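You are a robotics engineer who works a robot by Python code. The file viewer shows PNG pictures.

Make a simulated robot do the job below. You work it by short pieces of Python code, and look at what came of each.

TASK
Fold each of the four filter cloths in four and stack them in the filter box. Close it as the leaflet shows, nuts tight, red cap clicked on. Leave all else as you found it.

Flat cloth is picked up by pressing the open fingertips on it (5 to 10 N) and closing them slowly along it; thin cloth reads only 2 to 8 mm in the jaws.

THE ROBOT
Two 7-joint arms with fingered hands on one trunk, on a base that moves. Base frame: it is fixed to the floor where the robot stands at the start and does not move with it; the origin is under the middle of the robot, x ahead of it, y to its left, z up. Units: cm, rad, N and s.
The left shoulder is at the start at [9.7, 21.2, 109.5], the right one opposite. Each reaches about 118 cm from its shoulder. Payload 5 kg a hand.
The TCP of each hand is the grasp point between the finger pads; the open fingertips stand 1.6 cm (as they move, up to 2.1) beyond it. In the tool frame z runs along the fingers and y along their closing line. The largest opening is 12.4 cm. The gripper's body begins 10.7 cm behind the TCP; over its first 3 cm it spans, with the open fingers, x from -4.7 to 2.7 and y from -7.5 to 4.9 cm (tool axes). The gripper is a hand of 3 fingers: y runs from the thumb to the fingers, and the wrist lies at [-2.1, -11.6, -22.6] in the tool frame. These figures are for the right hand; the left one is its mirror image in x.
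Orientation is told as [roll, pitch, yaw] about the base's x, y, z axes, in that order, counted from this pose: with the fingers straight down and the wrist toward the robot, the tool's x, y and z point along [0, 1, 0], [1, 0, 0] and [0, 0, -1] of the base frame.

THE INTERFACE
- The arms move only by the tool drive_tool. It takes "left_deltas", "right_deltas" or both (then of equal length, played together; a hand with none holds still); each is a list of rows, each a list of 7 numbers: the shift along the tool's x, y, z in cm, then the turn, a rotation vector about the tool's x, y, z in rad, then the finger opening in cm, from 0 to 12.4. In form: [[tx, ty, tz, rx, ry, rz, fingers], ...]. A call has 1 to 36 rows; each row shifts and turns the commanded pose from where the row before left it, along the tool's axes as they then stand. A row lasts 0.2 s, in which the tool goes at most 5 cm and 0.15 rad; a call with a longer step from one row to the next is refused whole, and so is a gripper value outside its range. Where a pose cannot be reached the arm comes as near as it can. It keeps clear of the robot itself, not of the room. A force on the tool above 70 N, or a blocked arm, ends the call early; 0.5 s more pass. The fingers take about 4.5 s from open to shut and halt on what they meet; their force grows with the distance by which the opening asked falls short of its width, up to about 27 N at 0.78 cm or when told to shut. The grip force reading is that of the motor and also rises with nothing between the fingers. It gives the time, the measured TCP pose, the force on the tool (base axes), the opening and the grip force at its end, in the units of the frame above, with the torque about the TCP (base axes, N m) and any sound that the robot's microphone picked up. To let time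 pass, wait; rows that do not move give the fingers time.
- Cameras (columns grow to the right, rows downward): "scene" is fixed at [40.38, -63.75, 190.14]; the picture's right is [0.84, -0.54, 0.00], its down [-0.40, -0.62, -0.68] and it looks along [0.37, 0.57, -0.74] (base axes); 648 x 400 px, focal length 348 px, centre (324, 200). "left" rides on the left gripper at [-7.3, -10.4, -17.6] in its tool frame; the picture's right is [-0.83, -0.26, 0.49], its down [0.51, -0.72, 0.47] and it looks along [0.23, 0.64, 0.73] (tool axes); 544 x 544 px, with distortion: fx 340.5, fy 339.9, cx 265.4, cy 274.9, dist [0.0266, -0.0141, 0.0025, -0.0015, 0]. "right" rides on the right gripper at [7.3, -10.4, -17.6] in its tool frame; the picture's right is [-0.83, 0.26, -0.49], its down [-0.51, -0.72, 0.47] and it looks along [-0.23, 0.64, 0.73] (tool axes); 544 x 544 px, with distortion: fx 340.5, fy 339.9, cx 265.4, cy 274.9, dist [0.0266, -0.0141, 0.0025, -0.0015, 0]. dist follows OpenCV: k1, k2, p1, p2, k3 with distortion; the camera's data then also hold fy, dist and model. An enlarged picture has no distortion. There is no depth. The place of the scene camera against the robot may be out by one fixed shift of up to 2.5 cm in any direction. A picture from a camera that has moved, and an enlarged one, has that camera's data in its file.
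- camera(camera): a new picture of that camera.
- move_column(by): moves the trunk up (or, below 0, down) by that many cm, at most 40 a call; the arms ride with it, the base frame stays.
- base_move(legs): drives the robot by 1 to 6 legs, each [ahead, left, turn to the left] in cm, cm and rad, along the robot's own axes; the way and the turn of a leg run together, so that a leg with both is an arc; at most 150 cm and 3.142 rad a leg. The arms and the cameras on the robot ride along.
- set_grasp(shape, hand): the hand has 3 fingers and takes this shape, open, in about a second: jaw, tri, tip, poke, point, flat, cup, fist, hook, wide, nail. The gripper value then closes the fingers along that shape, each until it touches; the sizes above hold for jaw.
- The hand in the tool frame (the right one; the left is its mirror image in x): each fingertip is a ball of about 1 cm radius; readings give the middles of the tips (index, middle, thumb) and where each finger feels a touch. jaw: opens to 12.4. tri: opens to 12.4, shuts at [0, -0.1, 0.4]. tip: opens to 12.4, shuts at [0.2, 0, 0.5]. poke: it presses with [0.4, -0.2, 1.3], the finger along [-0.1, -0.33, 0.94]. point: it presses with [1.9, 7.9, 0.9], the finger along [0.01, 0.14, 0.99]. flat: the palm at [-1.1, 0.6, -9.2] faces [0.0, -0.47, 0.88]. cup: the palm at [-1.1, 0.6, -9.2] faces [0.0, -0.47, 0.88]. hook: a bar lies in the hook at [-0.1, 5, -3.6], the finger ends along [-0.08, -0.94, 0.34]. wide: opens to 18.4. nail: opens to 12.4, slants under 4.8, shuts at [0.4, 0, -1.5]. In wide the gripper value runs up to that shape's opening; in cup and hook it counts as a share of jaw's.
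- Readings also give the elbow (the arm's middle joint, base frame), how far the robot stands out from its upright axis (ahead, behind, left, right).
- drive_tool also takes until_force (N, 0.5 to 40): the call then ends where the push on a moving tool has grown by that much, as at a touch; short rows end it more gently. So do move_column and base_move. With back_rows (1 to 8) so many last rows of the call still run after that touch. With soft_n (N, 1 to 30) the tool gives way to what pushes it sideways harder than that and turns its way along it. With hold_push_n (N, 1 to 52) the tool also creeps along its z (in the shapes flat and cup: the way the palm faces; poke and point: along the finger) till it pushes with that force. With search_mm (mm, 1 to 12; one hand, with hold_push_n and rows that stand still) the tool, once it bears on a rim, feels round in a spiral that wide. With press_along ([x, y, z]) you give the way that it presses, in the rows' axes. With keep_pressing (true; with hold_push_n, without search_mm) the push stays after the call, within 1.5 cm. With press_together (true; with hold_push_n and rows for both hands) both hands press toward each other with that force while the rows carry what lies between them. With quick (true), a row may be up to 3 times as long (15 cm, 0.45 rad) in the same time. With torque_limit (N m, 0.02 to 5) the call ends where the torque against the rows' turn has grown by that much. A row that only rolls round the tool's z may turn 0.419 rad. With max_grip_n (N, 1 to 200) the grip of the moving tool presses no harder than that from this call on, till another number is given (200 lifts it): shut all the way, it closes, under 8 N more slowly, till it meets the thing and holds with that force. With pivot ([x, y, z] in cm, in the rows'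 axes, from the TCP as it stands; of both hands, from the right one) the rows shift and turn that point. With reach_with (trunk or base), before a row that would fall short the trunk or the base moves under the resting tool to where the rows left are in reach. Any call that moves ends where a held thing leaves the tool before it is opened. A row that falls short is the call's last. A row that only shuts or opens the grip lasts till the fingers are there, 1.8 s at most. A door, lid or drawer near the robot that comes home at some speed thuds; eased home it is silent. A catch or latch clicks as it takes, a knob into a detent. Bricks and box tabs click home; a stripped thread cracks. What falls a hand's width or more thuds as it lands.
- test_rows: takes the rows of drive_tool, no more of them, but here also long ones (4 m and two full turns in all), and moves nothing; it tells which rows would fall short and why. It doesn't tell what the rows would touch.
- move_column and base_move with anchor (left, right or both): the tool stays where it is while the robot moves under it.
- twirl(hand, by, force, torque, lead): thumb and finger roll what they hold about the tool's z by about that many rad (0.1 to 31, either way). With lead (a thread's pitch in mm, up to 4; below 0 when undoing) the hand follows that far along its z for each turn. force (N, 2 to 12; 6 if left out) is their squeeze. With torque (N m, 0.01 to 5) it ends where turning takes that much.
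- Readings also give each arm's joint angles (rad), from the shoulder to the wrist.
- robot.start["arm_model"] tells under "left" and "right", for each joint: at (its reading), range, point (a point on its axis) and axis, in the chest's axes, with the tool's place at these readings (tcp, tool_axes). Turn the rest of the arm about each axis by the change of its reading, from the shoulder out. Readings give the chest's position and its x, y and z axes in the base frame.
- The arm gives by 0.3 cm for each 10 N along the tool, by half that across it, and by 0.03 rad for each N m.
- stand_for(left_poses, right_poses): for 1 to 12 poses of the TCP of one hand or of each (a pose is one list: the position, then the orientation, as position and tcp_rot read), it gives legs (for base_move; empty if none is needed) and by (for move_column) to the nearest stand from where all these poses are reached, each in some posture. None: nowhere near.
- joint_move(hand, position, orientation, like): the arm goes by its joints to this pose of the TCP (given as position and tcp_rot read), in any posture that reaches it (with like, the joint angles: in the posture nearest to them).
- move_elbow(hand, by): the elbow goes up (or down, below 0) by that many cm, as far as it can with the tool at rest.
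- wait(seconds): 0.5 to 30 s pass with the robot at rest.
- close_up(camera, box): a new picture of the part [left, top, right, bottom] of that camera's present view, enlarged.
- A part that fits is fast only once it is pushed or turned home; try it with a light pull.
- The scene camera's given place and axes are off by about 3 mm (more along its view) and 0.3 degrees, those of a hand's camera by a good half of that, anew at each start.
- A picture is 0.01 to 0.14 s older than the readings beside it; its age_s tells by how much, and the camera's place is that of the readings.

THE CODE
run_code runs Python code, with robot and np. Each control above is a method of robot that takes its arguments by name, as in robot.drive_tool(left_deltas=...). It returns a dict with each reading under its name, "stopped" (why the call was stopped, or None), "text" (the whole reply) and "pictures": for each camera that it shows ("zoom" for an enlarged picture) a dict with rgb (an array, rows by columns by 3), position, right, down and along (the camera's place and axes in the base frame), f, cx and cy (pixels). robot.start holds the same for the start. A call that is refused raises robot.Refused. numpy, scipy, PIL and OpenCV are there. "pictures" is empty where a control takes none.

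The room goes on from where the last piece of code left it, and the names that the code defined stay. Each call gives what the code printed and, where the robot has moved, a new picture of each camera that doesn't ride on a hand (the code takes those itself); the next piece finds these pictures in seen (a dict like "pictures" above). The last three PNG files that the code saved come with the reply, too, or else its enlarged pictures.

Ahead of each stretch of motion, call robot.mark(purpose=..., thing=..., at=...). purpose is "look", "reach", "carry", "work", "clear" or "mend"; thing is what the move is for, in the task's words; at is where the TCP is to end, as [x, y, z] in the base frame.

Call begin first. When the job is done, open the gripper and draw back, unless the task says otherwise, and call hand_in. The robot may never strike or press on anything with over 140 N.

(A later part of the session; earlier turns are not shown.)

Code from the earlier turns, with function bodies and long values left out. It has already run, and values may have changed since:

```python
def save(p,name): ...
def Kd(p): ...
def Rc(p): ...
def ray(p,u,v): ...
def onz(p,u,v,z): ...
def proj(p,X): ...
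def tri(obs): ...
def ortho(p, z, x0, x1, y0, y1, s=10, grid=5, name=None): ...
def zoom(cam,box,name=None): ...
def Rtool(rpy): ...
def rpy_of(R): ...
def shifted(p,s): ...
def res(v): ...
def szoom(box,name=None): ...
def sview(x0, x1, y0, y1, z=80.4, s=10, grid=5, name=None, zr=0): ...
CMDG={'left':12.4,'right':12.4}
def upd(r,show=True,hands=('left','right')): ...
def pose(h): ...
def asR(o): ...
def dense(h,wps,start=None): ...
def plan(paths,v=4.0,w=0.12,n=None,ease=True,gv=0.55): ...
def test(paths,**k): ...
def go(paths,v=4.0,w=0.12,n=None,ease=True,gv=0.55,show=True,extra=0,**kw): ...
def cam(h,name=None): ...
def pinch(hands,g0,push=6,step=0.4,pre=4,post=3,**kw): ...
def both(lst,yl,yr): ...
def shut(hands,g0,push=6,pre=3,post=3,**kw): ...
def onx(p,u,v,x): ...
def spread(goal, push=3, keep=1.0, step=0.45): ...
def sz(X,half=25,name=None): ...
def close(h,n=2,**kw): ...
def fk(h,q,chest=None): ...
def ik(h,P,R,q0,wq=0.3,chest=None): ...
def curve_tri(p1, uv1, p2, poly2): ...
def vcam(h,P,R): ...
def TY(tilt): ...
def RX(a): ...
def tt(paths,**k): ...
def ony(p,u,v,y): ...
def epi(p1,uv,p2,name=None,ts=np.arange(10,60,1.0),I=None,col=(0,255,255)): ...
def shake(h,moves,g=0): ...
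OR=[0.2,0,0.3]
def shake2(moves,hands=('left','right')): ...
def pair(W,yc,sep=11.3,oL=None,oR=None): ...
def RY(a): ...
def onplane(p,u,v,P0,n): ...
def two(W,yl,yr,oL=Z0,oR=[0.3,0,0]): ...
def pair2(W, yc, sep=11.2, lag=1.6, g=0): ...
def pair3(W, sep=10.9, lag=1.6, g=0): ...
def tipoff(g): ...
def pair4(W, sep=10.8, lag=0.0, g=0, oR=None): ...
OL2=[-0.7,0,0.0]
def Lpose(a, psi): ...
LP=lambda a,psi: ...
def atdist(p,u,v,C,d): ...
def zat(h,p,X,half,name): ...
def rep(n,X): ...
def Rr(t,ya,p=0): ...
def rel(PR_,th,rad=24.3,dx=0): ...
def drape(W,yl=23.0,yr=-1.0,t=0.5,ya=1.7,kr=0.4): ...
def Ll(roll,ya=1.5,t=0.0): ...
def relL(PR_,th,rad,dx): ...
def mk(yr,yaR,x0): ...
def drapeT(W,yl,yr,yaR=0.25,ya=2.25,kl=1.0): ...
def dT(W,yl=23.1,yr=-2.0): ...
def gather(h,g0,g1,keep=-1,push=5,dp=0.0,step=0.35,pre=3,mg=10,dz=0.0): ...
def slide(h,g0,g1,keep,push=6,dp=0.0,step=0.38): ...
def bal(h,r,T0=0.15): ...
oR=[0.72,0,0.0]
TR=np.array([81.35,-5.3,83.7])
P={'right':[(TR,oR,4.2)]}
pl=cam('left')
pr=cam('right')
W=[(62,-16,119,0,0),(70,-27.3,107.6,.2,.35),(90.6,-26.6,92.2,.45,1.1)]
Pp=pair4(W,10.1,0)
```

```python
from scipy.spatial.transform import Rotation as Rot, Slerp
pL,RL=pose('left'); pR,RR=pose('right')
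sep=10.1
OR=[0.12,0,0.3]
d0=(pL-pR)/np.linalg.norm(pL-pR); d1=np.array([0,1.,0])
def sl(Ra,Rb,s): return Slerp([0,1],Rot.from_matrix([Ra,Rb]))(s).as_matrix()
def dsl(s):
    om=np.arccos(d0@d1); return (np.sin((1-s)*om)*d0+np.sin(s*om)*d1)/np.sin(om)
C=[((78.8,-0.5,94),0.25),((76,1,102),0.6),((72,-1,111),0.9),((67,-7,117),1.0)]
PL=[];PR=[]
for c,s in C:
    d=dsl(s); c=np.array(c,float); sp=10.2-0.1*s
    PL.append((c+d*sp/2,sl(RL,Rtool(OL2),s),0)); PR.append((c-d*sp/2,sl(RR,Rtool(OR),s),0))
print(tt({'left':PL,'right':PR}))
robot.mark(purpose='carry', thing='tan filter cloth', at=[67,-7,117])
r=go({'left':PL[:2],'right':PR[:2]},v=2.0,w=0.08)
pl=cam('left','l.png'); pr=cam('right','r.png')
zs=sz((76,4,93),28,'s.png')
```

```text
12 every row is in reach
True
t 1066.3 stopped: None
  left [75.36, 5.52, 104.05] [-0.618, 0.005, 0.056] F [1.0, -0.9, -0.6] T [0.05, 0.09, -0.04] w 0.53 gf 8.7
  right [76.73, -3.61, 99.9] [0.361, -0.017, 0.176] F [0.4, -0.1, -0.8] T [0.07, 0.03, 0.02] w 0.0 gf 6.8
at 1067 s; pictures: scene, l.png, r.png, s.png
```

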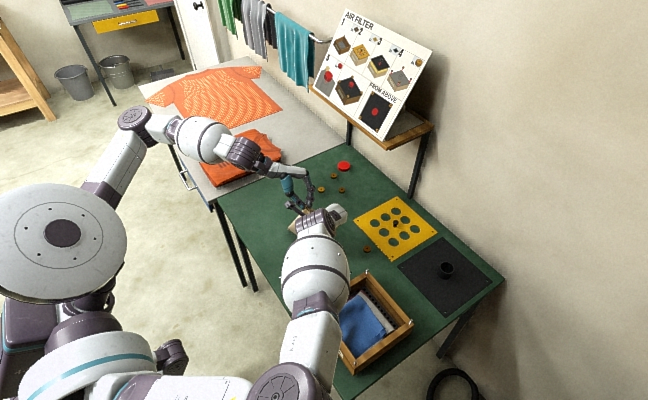

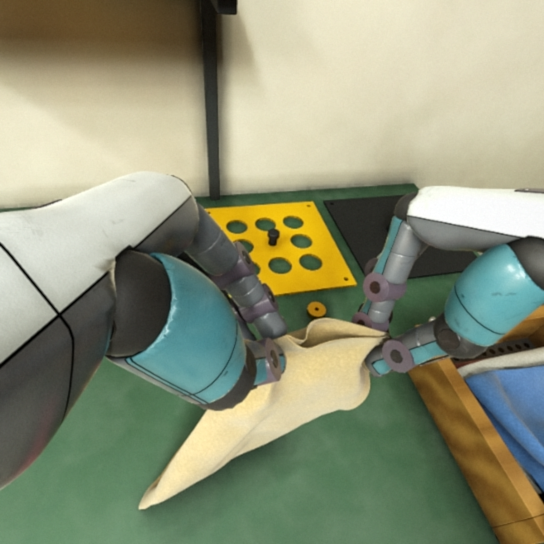

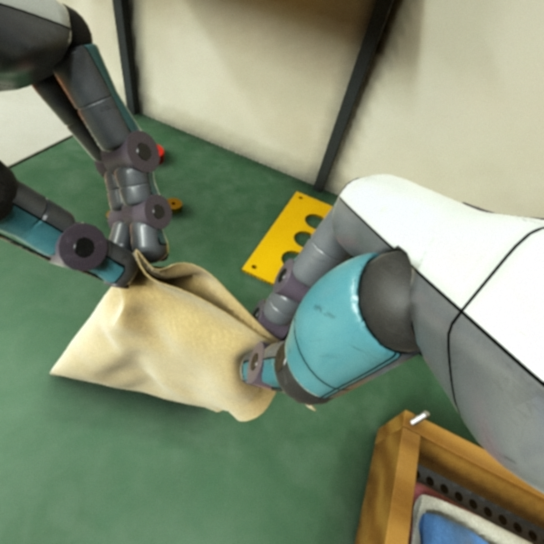

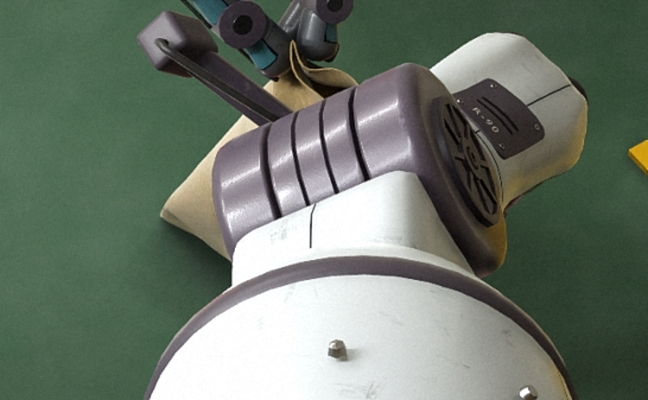

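```python
W=[(62,-16,119,0,0),(58.5,-26.3,119,0,0)]
Pp=pair4(W,sep,0)
P={'left':PL[2:]+Pp['left'],'right':PR[2:]+Pp['right']}
print(tt(P))
robot.mark(purpose='carry', thing='tan filter cloth', at=[58.5,-26.3,119])
r=go(P,v=2.4,w=0.08,extra=2)
pl=cam('left','l.png'); pr=cam('right','r.png')
zs=sz((62,-27,100),28,'s.png')
```

```text
13 every row is in reach
True
t 1071.1 stopped: None
  left [58.45, -21.23, 118.99] [-0.7, -0.004, 0.001] F [0.8, -1.0, 0.1] T [0.05, 0.13, -0.09] w 0.53 gf 8.8
  right [58.53, -31.29, 118.98] [0.119, -0.002, 0.3] F [0.4, 0.7, -0.3] T [-0.04, 0.08, -0.01] w 0.0 gf 7.3
   | left_mean force: [0.94, -1.16, 0.03]
   | right_mean force: [0.13, 0.64, -0.51]
at 1072 s; pictures: scene, l.png, r.png, s.png
```

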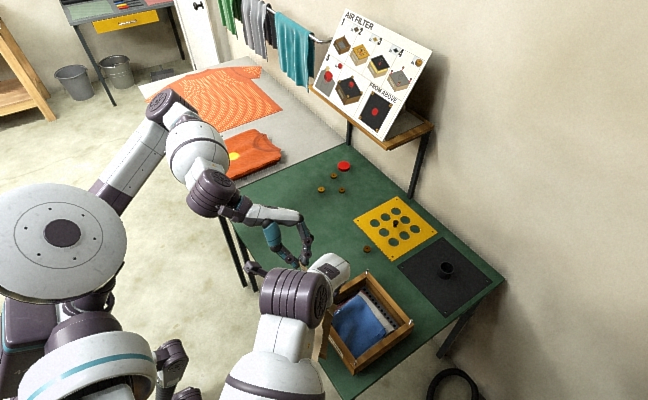

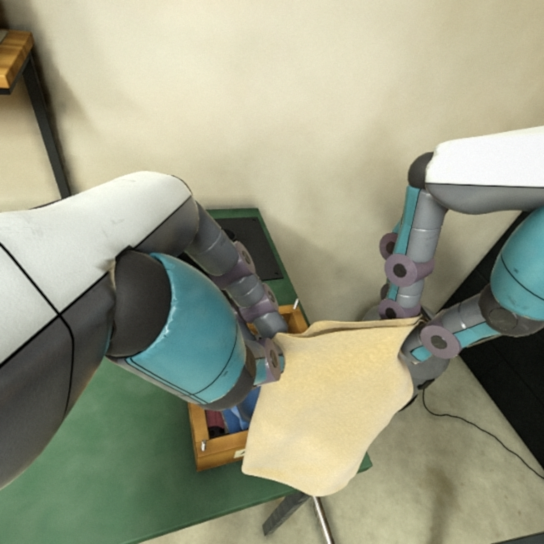

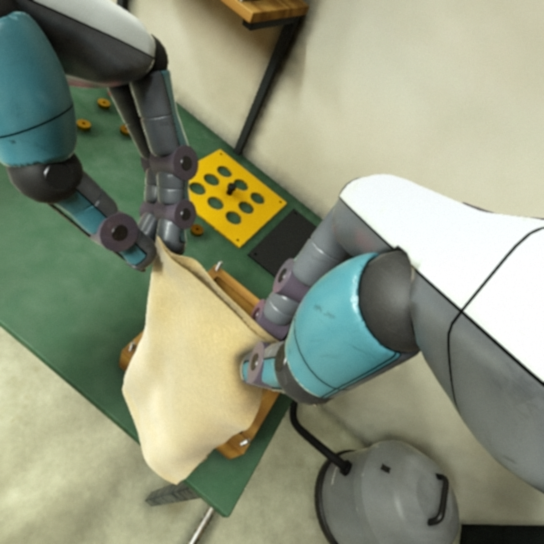

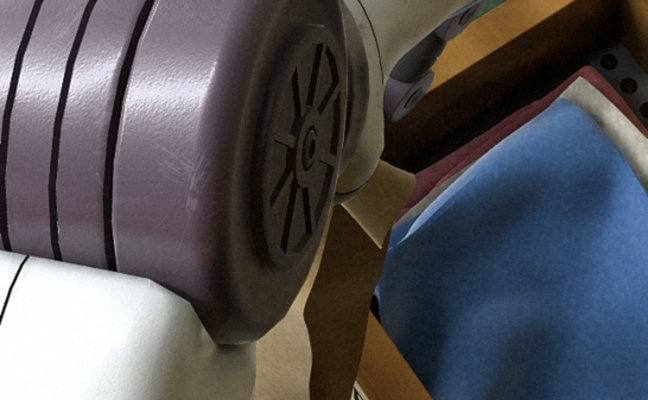

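```python
zl=zoom('left',[220,300,460,540],'zl.png')
zr=zoom('right',[80,260,320,500],'zr.png')
zs=zoom('scene',[270,280,400,360],'s.png')
```

```text
at 1072 s; pictures: zl.png, zr.png, s.png
```

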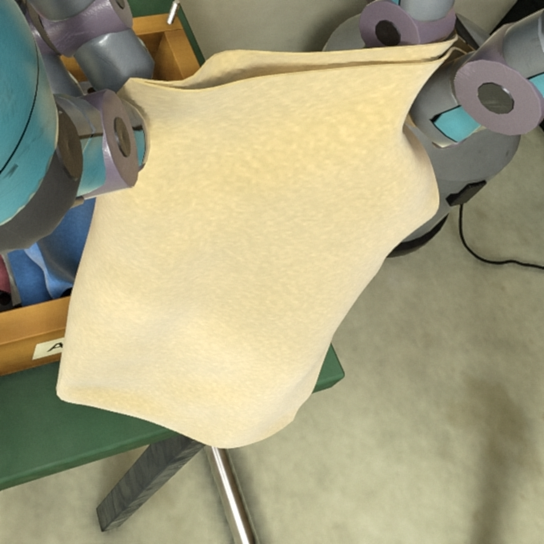

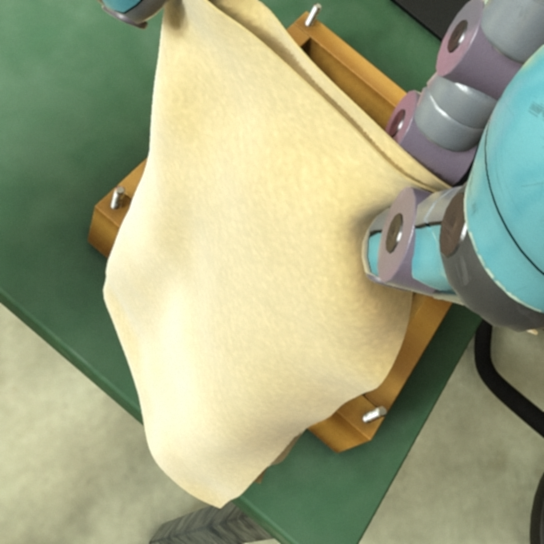

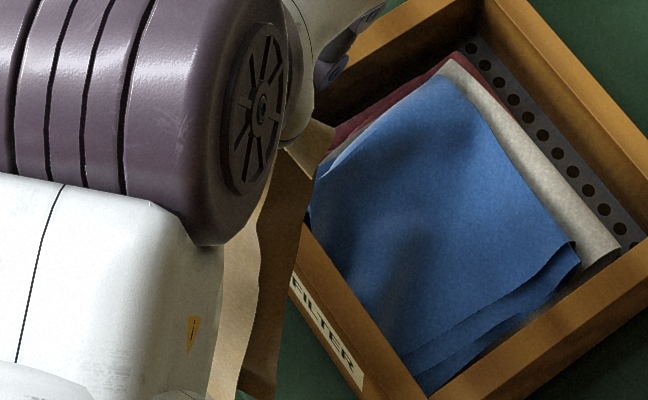

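```python
print('crease end',tri([(zl,58,396),(zr,104,293)]))
print('corner1',tri([(zl,296,416),(zr,221,506)]))
import copy
# scene zoom with shift
zs2=sz((59,-33,93),12,'s.png')
print(proj(zs2,np.array([58,-34,92.])))
for uv in [(140,415),(152,455),(185,490)]:
    print(uv,curve_tri(zr,uv,zl,[(58,396),(110,410),(160,427),(200,442),(230,447),(265,438),(296,416)]))
for uv in [(380,387),(340,410),(300,435),(260,477)]:
    print('hem',uv,curve_tri(zr,uv,zl,[(438,200),(425,225),(390,255),(350,310),(330,350),(310,395),(296,416)]))
for uv in [(160,30),(152,120),(135,200),(115,245)]:
    print('crease',uv,curve_tri(zr,uv,zl,[(120,150),(95,205),(80,260),(68,310),(62,360),(58,396)]))
```

```text
crease end (array([ 57.97, -23.09,  91.7 ]), [0.17, 0.17])
corner1 (array([ 53.9 , -34.68,  93.44]), [0.19, 0.19])
[[313.47 309.72]]
(140, 415) (array([ 55.4, -28.8,  89.4]), 0.01, array([165., 429.]))
(152, 455) (array([ 54.5, -30.7,  88.6]), 0.0, array([198., 441.]))
(185, 490) (array([ 55.8, -34. ,  78.5]), 0.0, array([200., 442.]))
hem (380, 387) (array([ 56.2, -34.3, 112.9]), 0.0, array([437., 201.]))
hem (340, 410) (array([ 55.9, -34.2, 109.6]), 0.0, array([400., 246.]))
hem (300, 435) (array([ 55.6, -34.1, 105.5]), 0.01, array([362., 294.]))
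hem (260, 477) (array([ 54.9, -34.6,  99.5]), 0.01, array([328., 356.]))
crease (160, 30) (array([ 58.4, -22.1, 116.8]), 0.12, array([120., 150.]))
crease (152, 120) (array([ 59.1, -22.4, 110.3]), 0.0, array([ 91., 219.]))
crease (135, 200) (array([ 59.1, -22.7, 102.8]), 0.0, array([ 72., 293.]))
crease (115, 245) (array([ 58.5, -22.7,  98.2]), 0.0, array([ 64., 343.]))
at 1072 s; pictures: s.png
```

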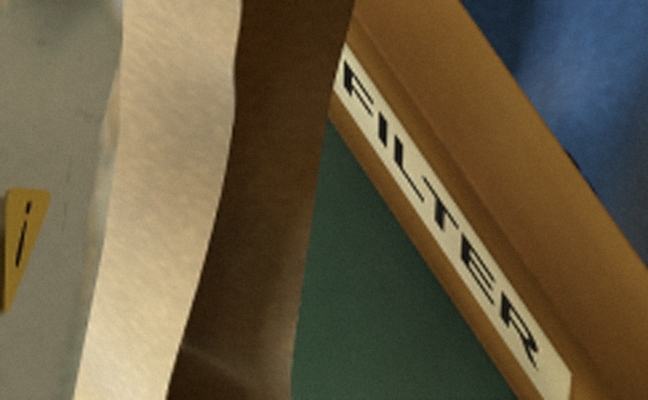

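```python
zs2=sz((58,-34,94),30,'s.png')
zr2=zoom('right',[150,420,250,520],'zr.png')
zl2=zoom('left',[290,420,390,520],'zl.png')
```

```text
at 1072 s; pictures: s.png, zr.png, zl.png
```

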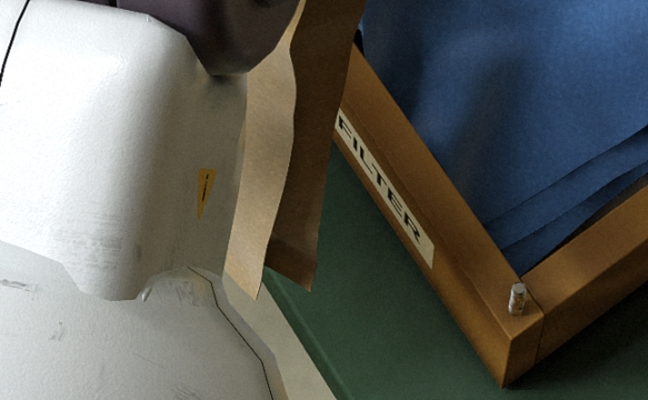

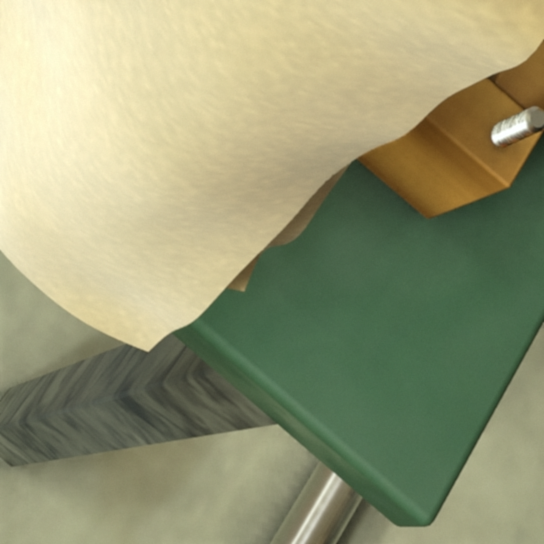

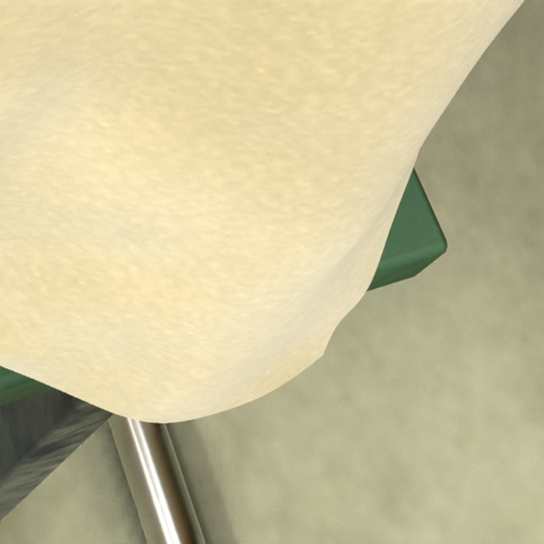

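```python
print('near corner',tri([(zs2,255,300),(zr2,148,351),(zl2,323,356)]))
print('far corner',tri([(zs2,310,292),(zr2,244,291)]))
```

```text
near corner (array([ 53.97, -35.01,  91.96]), [0.08, 0.29, 0.23])
far corner (array([ 56.14, -35.89,  91.63]), [0.16, 0.16])
at 1072 s; pictures: none, as the robot has not moved
```

```python
sep=9.75
W=[(59.0,-26.4,112.0,0,0),(63.8,-26.4,110.7,.05,0),(70,-26.4,107.9,.2,.35),(76,-26.4,103.7,.3,.6)]
P=pair4(W,sep,0)
print(tt(P))
robot.mark(purpose='carry', thing='tan filter cloth', at=[76,-26.4,103.7])
r=go(P,v=1.8,w=0.08,extra=2)
pl=cam('left','l.png'); pr=cam('right','r.png')
zs=sz((68,-29,90),24,'s.png')
```

```text
9 every row is in reach
True
t 1076.3 stopped: None
  left [75.99, -21.57, 103.57] [-0.698, 0.298, -0.004] F [0.6, -0.7, 0.1] T [0.09, 0.11, -0.06] w 0.53 gf 9.0
  right [76.04, -31.35, 103.75] [0.211, 0.286, 0.323] F [0.2, 0.7, -0.3] T [-0.12, 0.05, -0.02] w 0.0 gf 7.2
   | left_mean force: [1.2, -0.67, -0.21]
   | right_mean force: [0.34, 0.58, -0.49]
at 1077 s; pictures: scene, l.png, r.png, s.png
```

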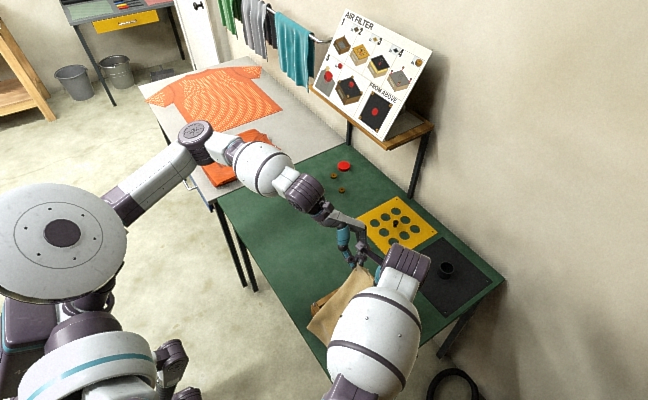

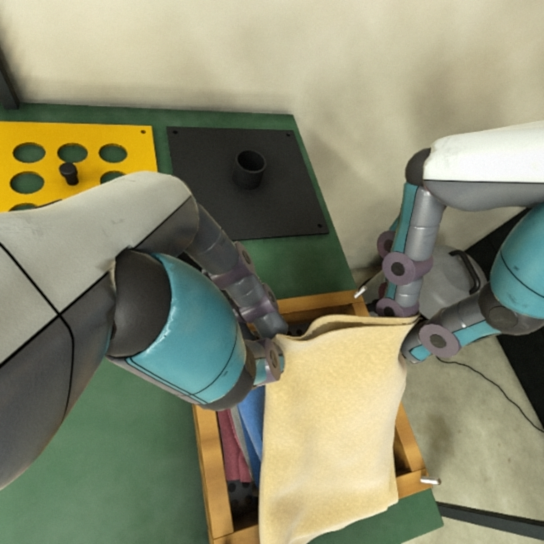

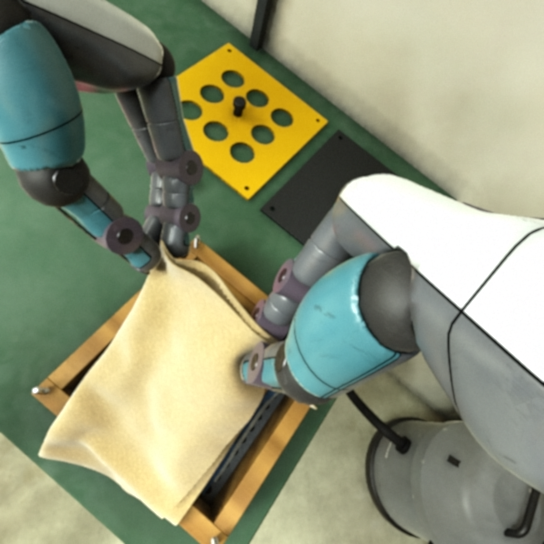

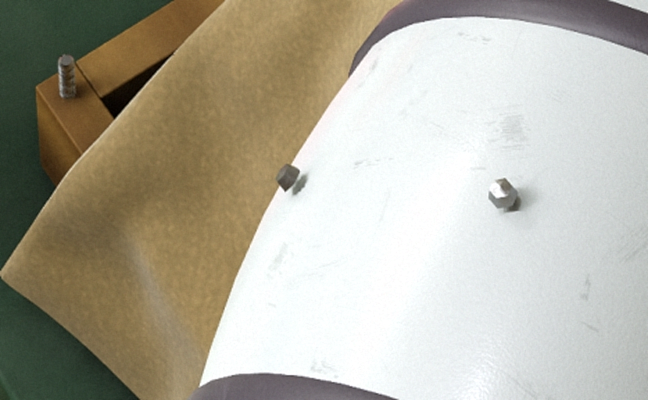

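```python
zr=zoom('right',[20,340,224,544],'zr.png')
zl=zoom('left',[200,380,364,544],'zl.png')
zl2=zoom('left',[320,400,464,544],'zl2.png')
for uv in [(57,414),(176,524),(168,520),(40,455)]:
    print(uv,onz(pr,*uv,87.5))
for uv in [(260,520),(397,497),(398,503)]:
    print(uv,onz(pl,*uv,87.5))
print('crease tail',tri([(pr,40,455),(zs,1,275)]))
```

```text
(57, 414) [ 62.94 -21.39  87.5 ]
(176, 524) [ 62.92 -35.97  87.5 ]
(168, 520) [ 62.74 -35.2   87.5 ]
(40, 455) [ 59.95 -22.92  87.5 ]
(260, 520) [ 64.41 -22.31  87.5 ]
(397, 497) [ 62.83 -36.2   87.5 ]
(398, 503) [ 62.35 -36.11  87.5 ]
crease tail (array([ 58.44, -21.97,  82.2 ]), [0.02, 0.02])
at 1079 s; pictures: zr.png, zl.png, zl2.png
```

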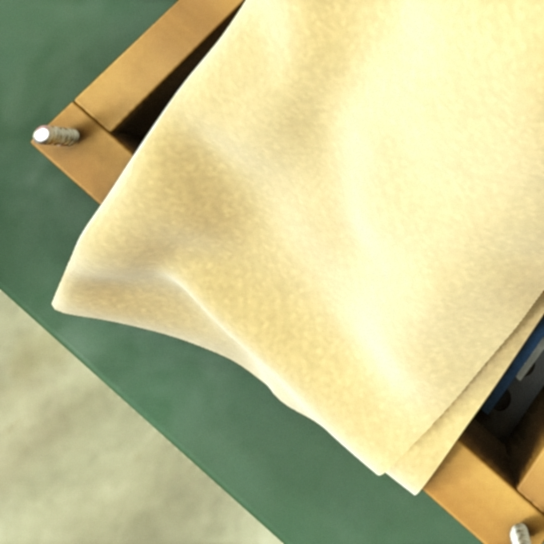

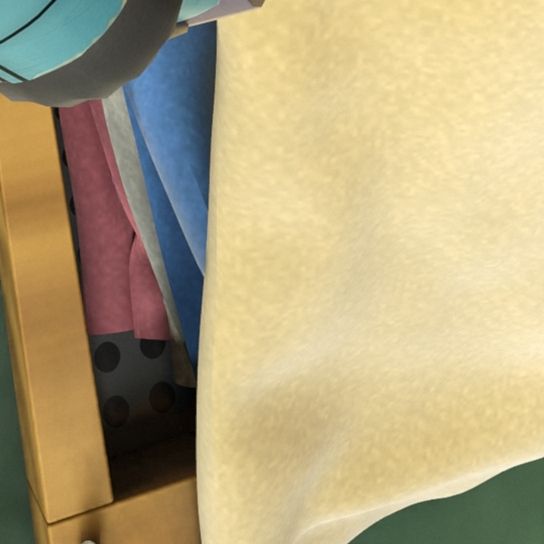

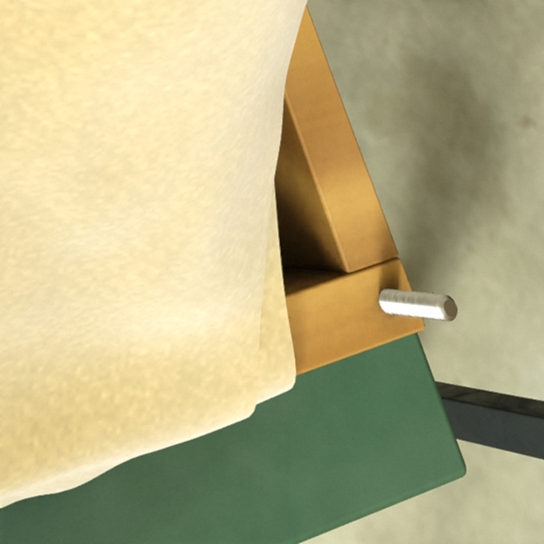

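```python
W=[(80.5,-26.8,99,.35,.7),(83.5,-26.8,95.4,.35,.75),(86.5,-26.8,93.6,.4,.9),(88.3,-26.8,93.0,.45,1.1)]
P=pair4(W,sep,0)
print(tt(P))
robot.mark(purpose='carry', thing='tan filter cloth', at=[88.3,-26.8,93])
r=go(P,v=1.5,w=0.08,extra=2)
pl=cam('left','l.png'); pr=cam('right','r.png')
zs=sz((70,-29,88),22,'s.png')
```

```text
6 every row is in reach
True
t 1082.1 stopped: None
  left [88.25, -21.9, 93.03] [-0.705, 0.448, 0.003] F [1.0, -0.4, -0.2] T [0.03, 0.14, -0.11] w 0.53 gf 9.0
  right [88.31, -31.74, 93.1] [0.26, 0.429, 0.326] F [0.2, 0.3, -0.6] T [-0.05, 0.08, -0.01] w 0.0 gf 7.4
   | left_mean force: [1.19, -0.41, -0.24]
   | right_mean force: [0.39, 0.24, -0.58]
at 1082 s; pictures: scene, l.png, r.png, s.png
```

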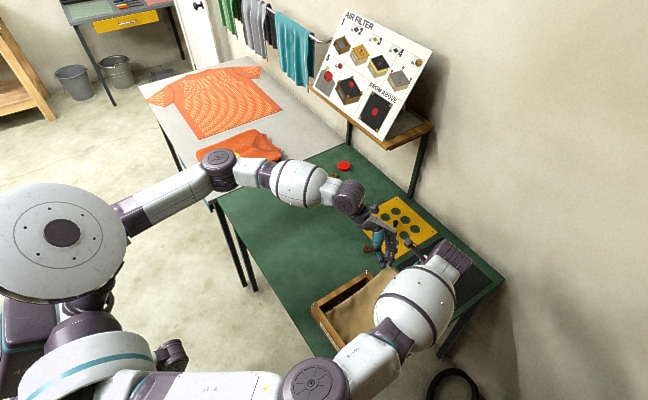

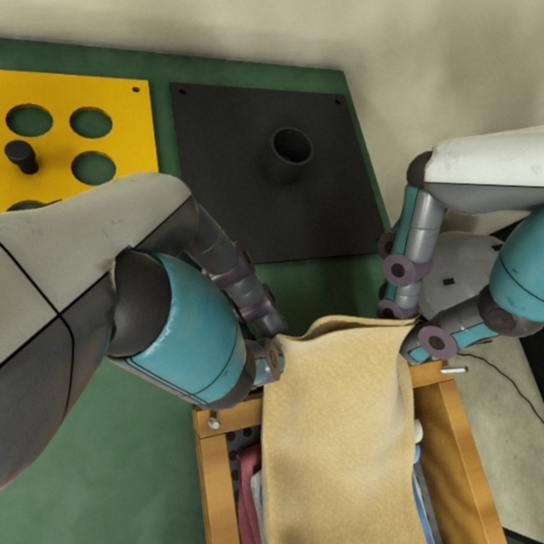

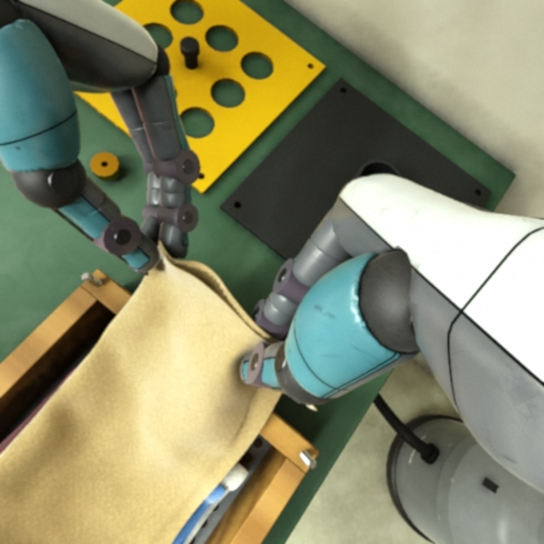

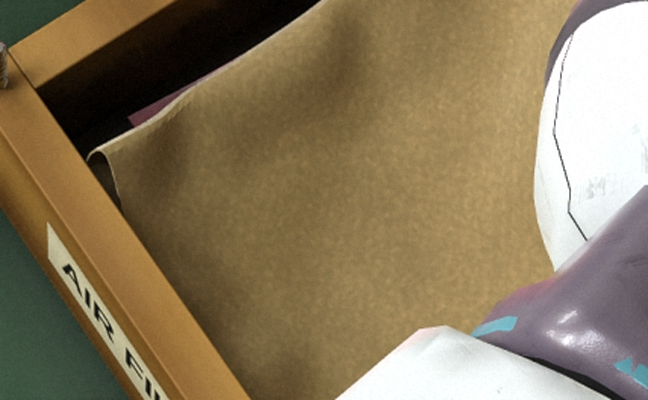

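```python
print(onz(zs,92,152,85.8),onz(zs,92,152,84.5))
W=[(89.6,-26.8,92.8,.45,1.1)]
P=pair4(W,sep,0)
r=go(P,v=0.6,w=0.08,extra=1)
pl=cam('left','l.png'); pr=cam('right','r.png')
zs=sz((70,-29,88),22,'s.png')
```

```text
[ 64.85 -22.5   85.8 ] [ 65.18 -22.    84.5 ]
t 1083.3 stopped: None
  left [89.59, -21.88, 92.74] [-0.698, 0.457, -0.002] F [1.1, -0.2, 0.0] T [0.04, 0.17, -0.14] w 0.53 gf 9.1
  right [89.59, -31.64, 92.76] [0.26, 0.429, 0.326] F [0.2, 0.5, -0.5] T [-0.09, 0.07, -0.01] w 0.0 gf 7.6
at 1083 s; pictures: scene, l.png, r.png, s.png
```

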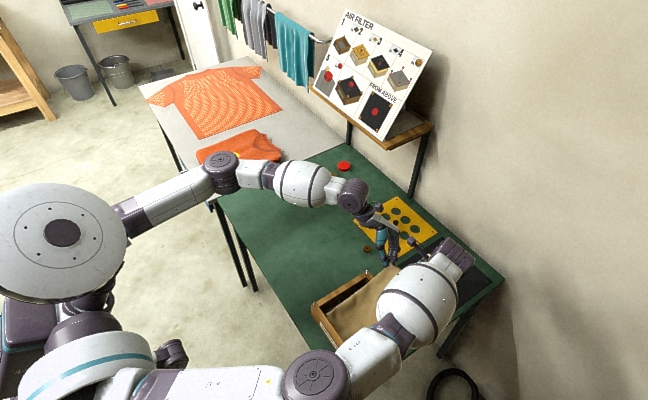

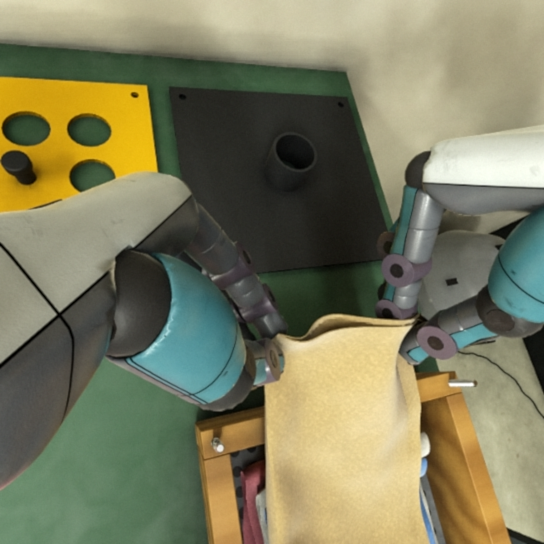

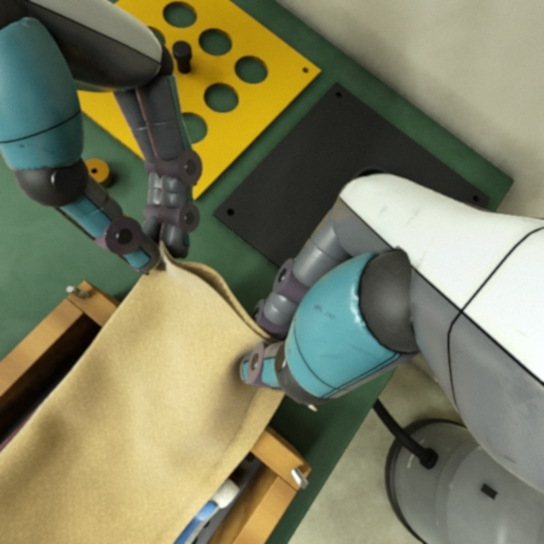

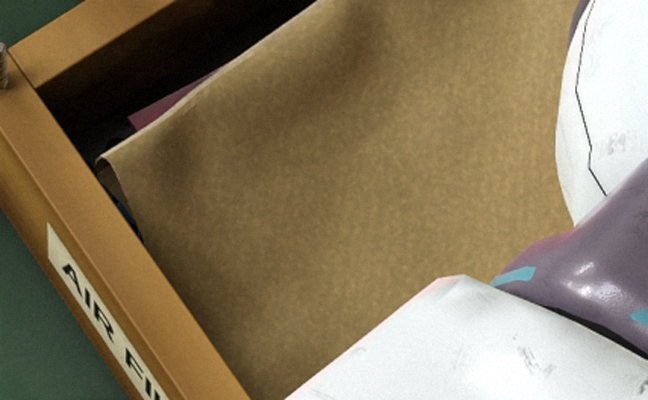

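```python
W=[(86.0,-26.8,96.0,.3,.6),(80.6,-26.9,97.4,.1,.1)]
P=pair4(W,9.6,0)
P['left']+=[((78.4,-22.3,97.3),[-0.7,0,-0.35],0)]
P['right']+=[((78.5,-31.75,96.8),OR,0)]
print(tt(P))
robot.mark(purpose='work', thing='tan filter cloth', at=[68.8,-22.8,90.3])
r=go(P,v=1.4,w=0.08,extra=1)
pl=cam('left','l.png'); pr=cam('right','r.png')
zs=sz((72,-29,89),22,'s.png')
```

```text
8 every row is in reach
True
t 1086.5 stopped: None
  left [78.45, -22.32, 97.33] [-0.698, 0.0, -0.349] F [0.9, -0.3, 0.0] T [0.05, 0.11, -0.12] w 0.53 gf 8.4
  right [78.52, -31.83, 96.78] [0.119, 0.004, 0.3] F [0.3, -0.1, -0.3] T [0.0, 0.06, 0.0] w 0.0 gf 6.6
at 1087 s; pictures: scene, l.png, r.png, s.png
```

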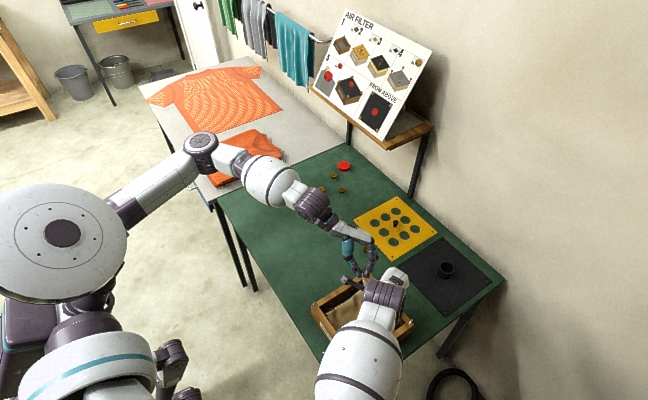

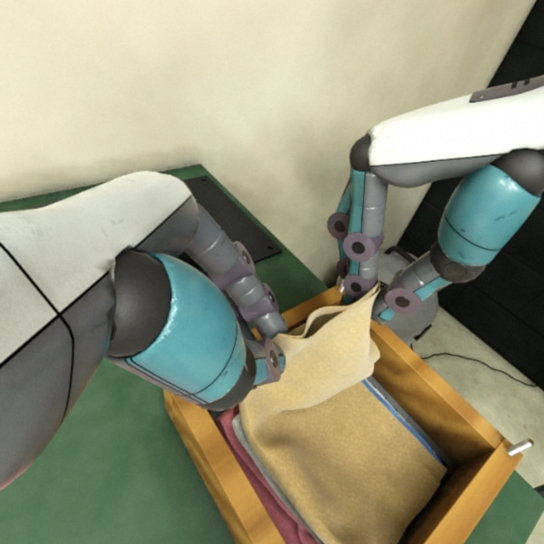

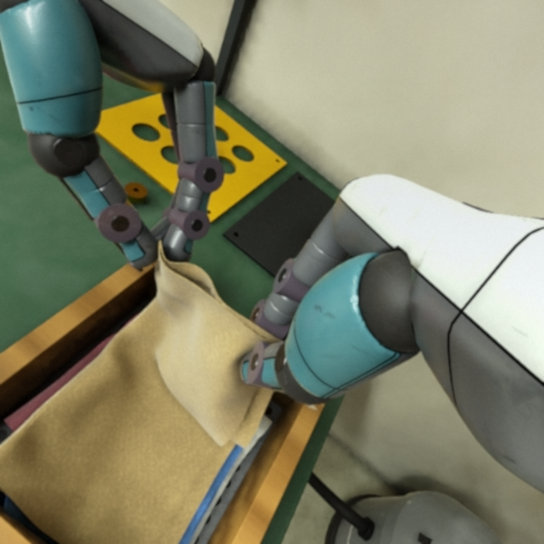

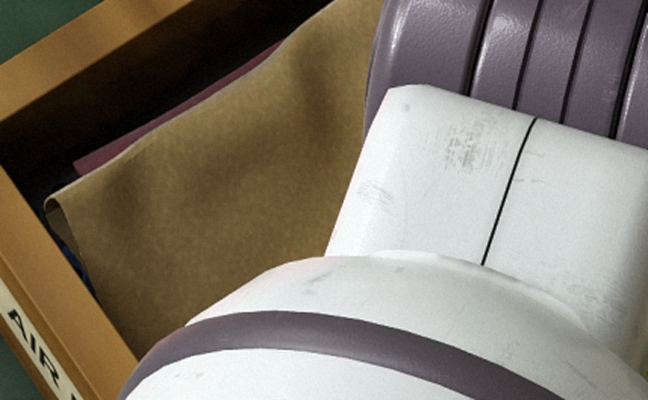

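```python
zr=zoom('right',[0,400,144,544],'zr.png')
zl=zoom('left',[330,330,530,530],'zl.png')
for z in (84.5,85.5,86.5):
    print(z,onz(zs,47,205,z),onz(pl,447,470,z),onz(pl,400,540,z))
print('kink',tri([(pl,373,372),(pr,222,446)]))
```

```text
84.5 [ 65.31 -22.41  84.5 ] [ 65.53 -35.59  84.5 ] [ 64.86 -27.91  84.5 ]
85.5 [ 65.06 -22.79  85.5 ] [ 65.7  -34.87  85.5 ] [ 65.04 -27.43  85.5 ]
86.5 [ 64.8  -23.17  86.5 ] [ 65.86 -34.15  86.5 ] [ 65.23 -26.96  86.5 ]
kink (array([ 75.06, -34.32,  87.9 ]), [0.0, 0.0])
at 1087 s; pictures: zr.png, zl.png
```

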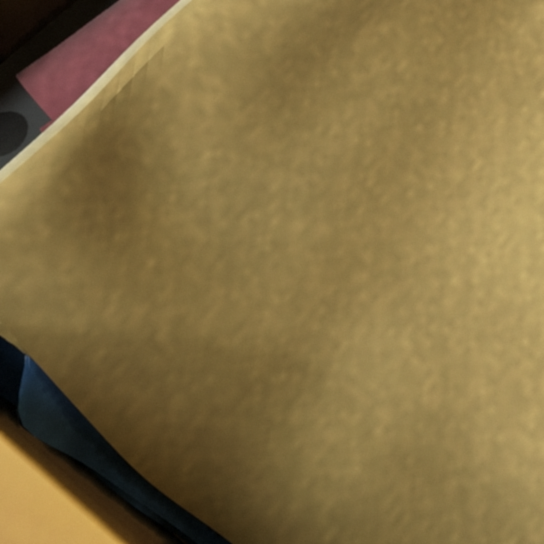

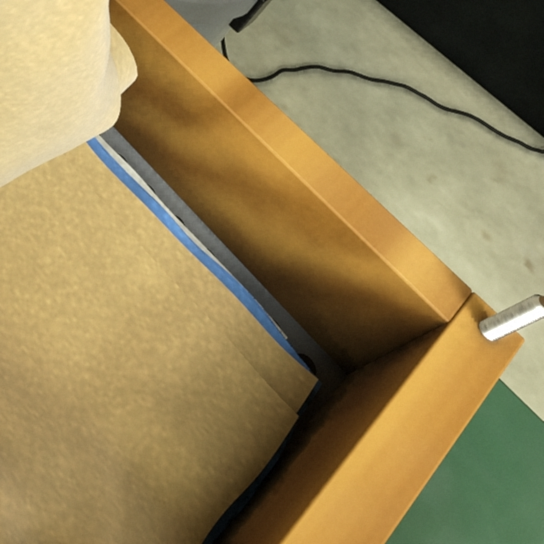

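```python
RO=Rtool(OR)
P={'left':[((77.0,-22.4,98.6),sl(Rtool([-0.7,0,-0.35]),LP(-.5,.95),0.45),0),((74.3,-22.5,97.8),LP(-.5,.95),0)],
   'right':[((77.3,-31.8,98.3),RY(-0.08)@RO,0),((74.7,-31.8,97.2),RY(-0.2)@RO,0)]}
print(tt(P))
r=go(P,v=1.4,w=0.08,extra=1)
pl=cam('left','l.png'); pr=cam('right','r.png')
zs=sz((72,-29,89),22,'s.png')
```

```text
9 every row is in reach
True
t 1089.6 stopped: None
  left [74.28, -22.51, 97.87] [-1.152, -0.285, -1.011] F [1.2, -0.8, -0.1] T [0.02, 0.05, -0.17] w 0.53 gf 9.3
  right [74.7, -31.77, 97.17] [0.063, -0.199, 0.307] F [0.2, 0.7, -0.3] T [0.0, 0.05, -0.01] w 0.0 gf 6.6
at 1090 s; pictures: scene, l.png, r.png, s.png
```

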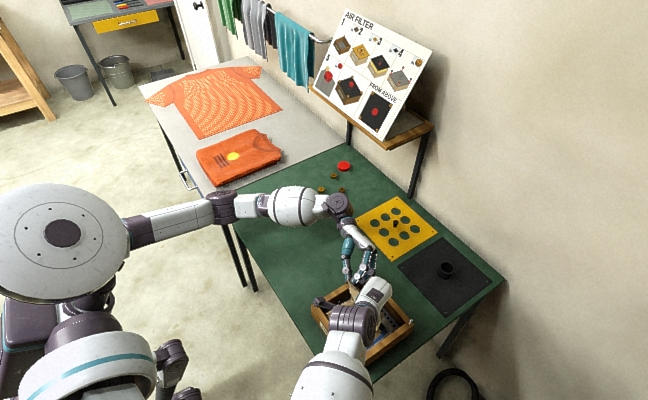

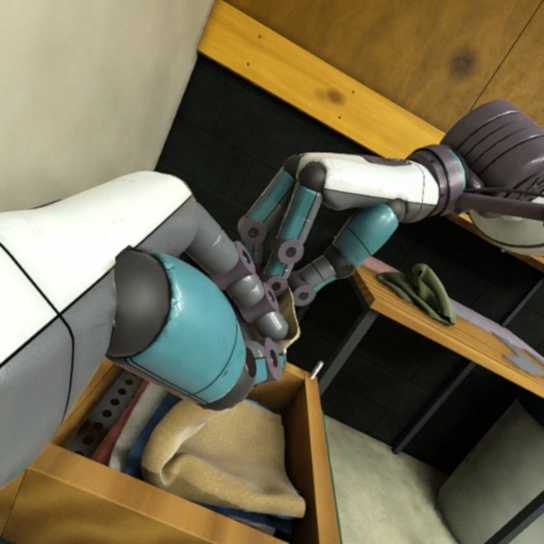

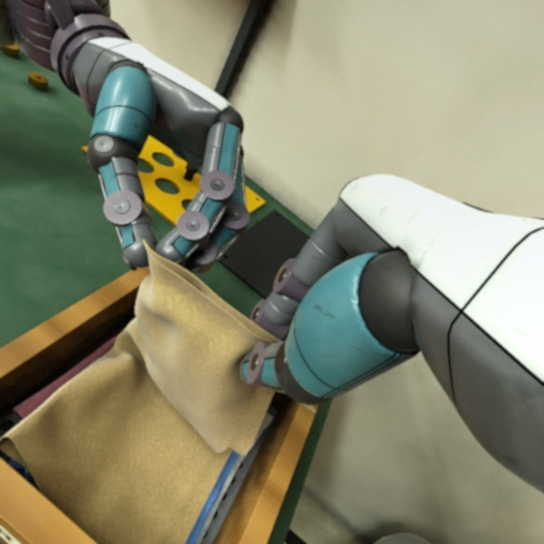

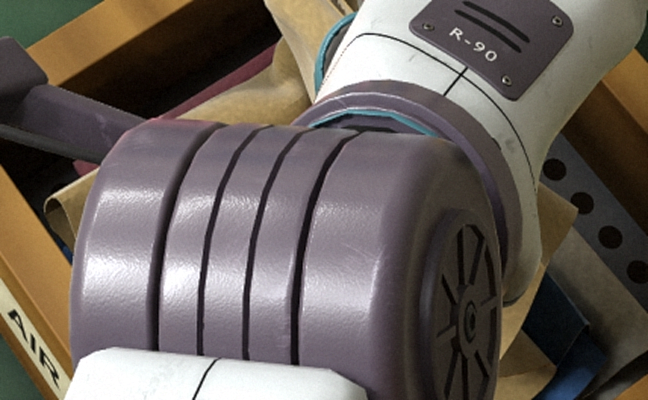

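```python
zl=zoom('left',[120,330,334,544],'zl.png')
zr=zoom('right',[80,230,330,480],'zr.png')
for uv in [(143,470),(150,488),(200,498),(250,508),(303,515),(160,440),(180,412)]:
    print(uv,ony(pl,*uv,-22.6))
for uv in [(284,418),(283,470),(297,490)]:
    print(uv,ony(pl,*uv,-36))
for uv in [(222,451),(247,452),(270,400)]:
    print(uv,ony(pr,*uv,-35.0))
```

```text
(143, 470) [ 77.27 -22.6   84.14]
(150, 488) [ 76.16 -22.6   82.79]
(200, 498) [ 72.5  -22.6   83.93]
(250, 508) [ 68.86 -22.6   85.08]
(303, 515) [ 65.19 -22.6   86.63]
(160, 440) [ 77.22 -22.6   87.37]
(180, 412) [ 76.93 -22.6   90.32]
(284, 418) [ 65.27 -36.    83.22]
(283, 470) [ 61.71 -36.    76.46]
(297, 490) [ 58.73 -36.    74.61]
(222, 451) [ 74.77 -35.    84.18]
(247, 452) [ 71.61 -35.    92.16]
(270, 400) [ 76.97 -35.    90.62]
at 1090 s; pictures: zl.png, zr.png
```

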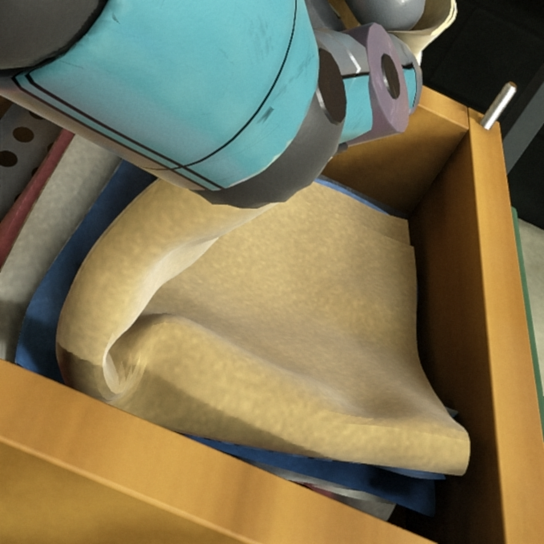

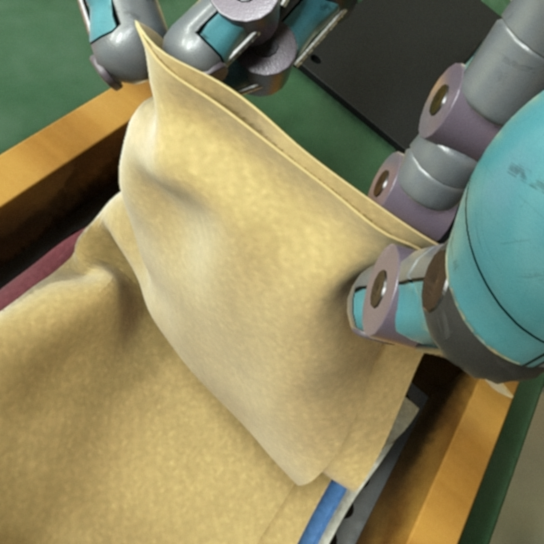

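```python
P={'left':[((71.2,-22.9,94.8),LP(-.85,1),0),((68.7,-23.1,91.2),LP(-1.15,1.05),0)],
   'right':[((71.6,-31.8,94.2),RY(-0.45)@RO,0),((69.0,-31.8,90.7),RY(-0.6)@RO,0)]}
print(tt(P))
r=go(P,v=1.3,w=0.08,extra=1)
pl=cam('left','l.png'); pr=cam('right','r.png')
zs=sz((72,-29,88),22,'s.png')
```

```text
7 every row is in reach
True
t 1092.1 stopped: None
  left [68.65, -23.06, 91.15] [-0.477, -0.468, -1.344] F [1.3, -0.5, 0.0] T [0.04, 0.13, -0.22] w 0.53 gf 9.1
  right [68.97, -31.84, 90.69] [-0.084, -0.565, 0.359] F [0.2, 0.2, 0.0] T [-0.01, 0.07, 0.01] w 0.0 gf 7.7
at 1092 s; pictures: scene, l.png, r.png, s.png
```

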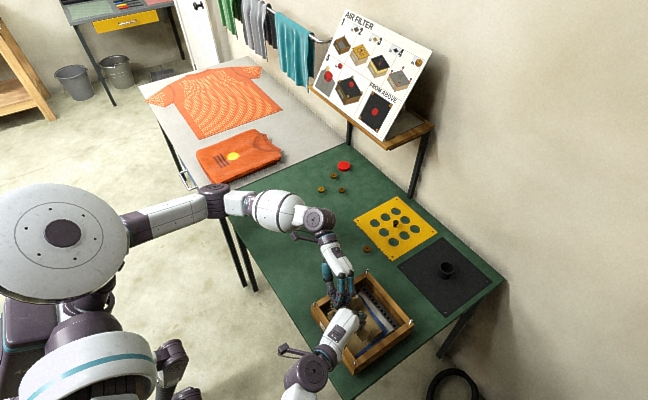

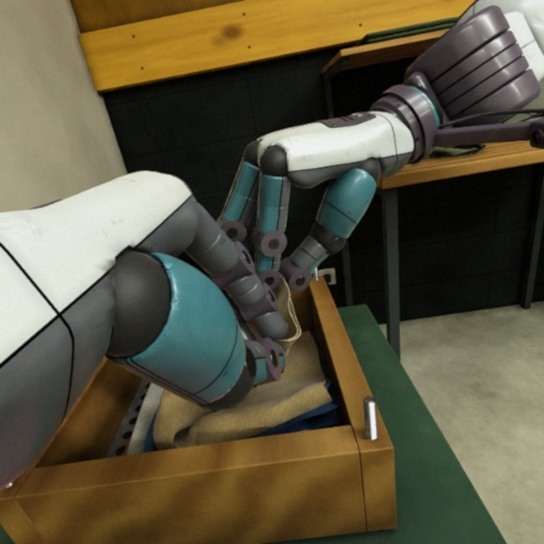

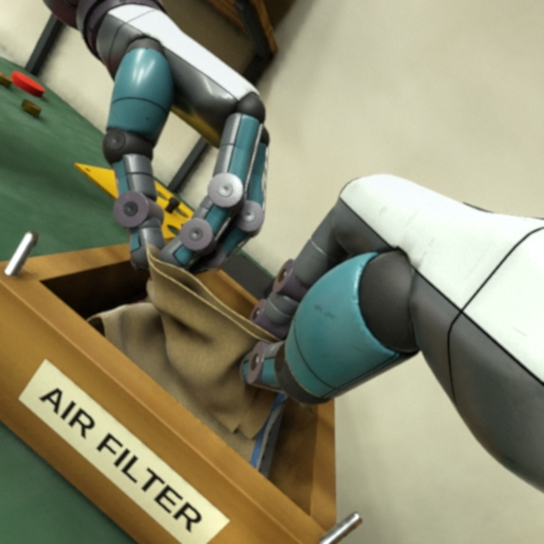

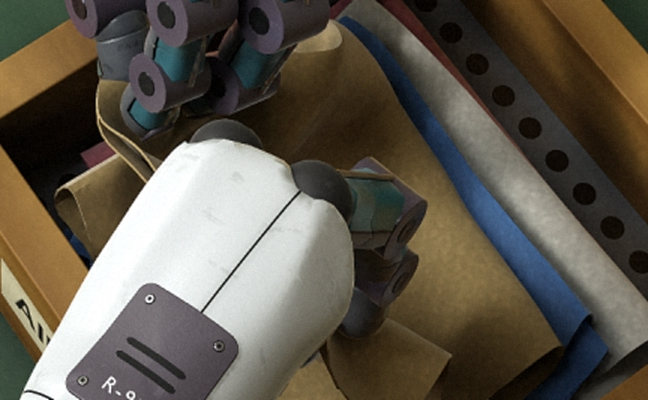

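```python
zl=zoom('left',[130,270,370,510],'zl.png')
zr=zoom('right',[70,220,320,470],'zr.png')
for z in (84,85,86):
    print(z,[np.round(onz(zs,u,v,z)[:2],1) for u,v in [(340,28),(400,105),(470,215),(560,348),(57,195)]])
print('blue fold',[np.round(onz(zs,u,v,84)[:2],1) for u,v in [(345,15),(500,205),(590,315)]])
print('tail',tri([(zs,57,195),(pr,88,320),(pl,330,385)]))
```

```text
84 [array([ 77.7, -22.5]), array([ 77.7, -26.1]), array([ 77.2, -30.7]), array([ 76.9, -36. ]), array([ 65.5, -22.2])]
85 [array([ 77.3, -22.9]), array([ 77.3, -26.4]), array([ 76.9, -31. ]), array([ 76.5, -36.3]), array([ 65.3, -22.6])]
86 [array([ 76.9, -23.3]), array([ 76.9, -26.8]), array([ 76.5, -31.3]), array([ 76.2, -36.5]), array([ 65., -23.])]
blue fold [array([ 78.1, -22.2]), array([ 78.4, -30.9]), array([ 78.5, -35.7])]
tail (array([ 64.82, -23.32,  87.08]), [0.1, 0.11, 0.1])
at 1092 s; pictures: zl.png, zr.png
```

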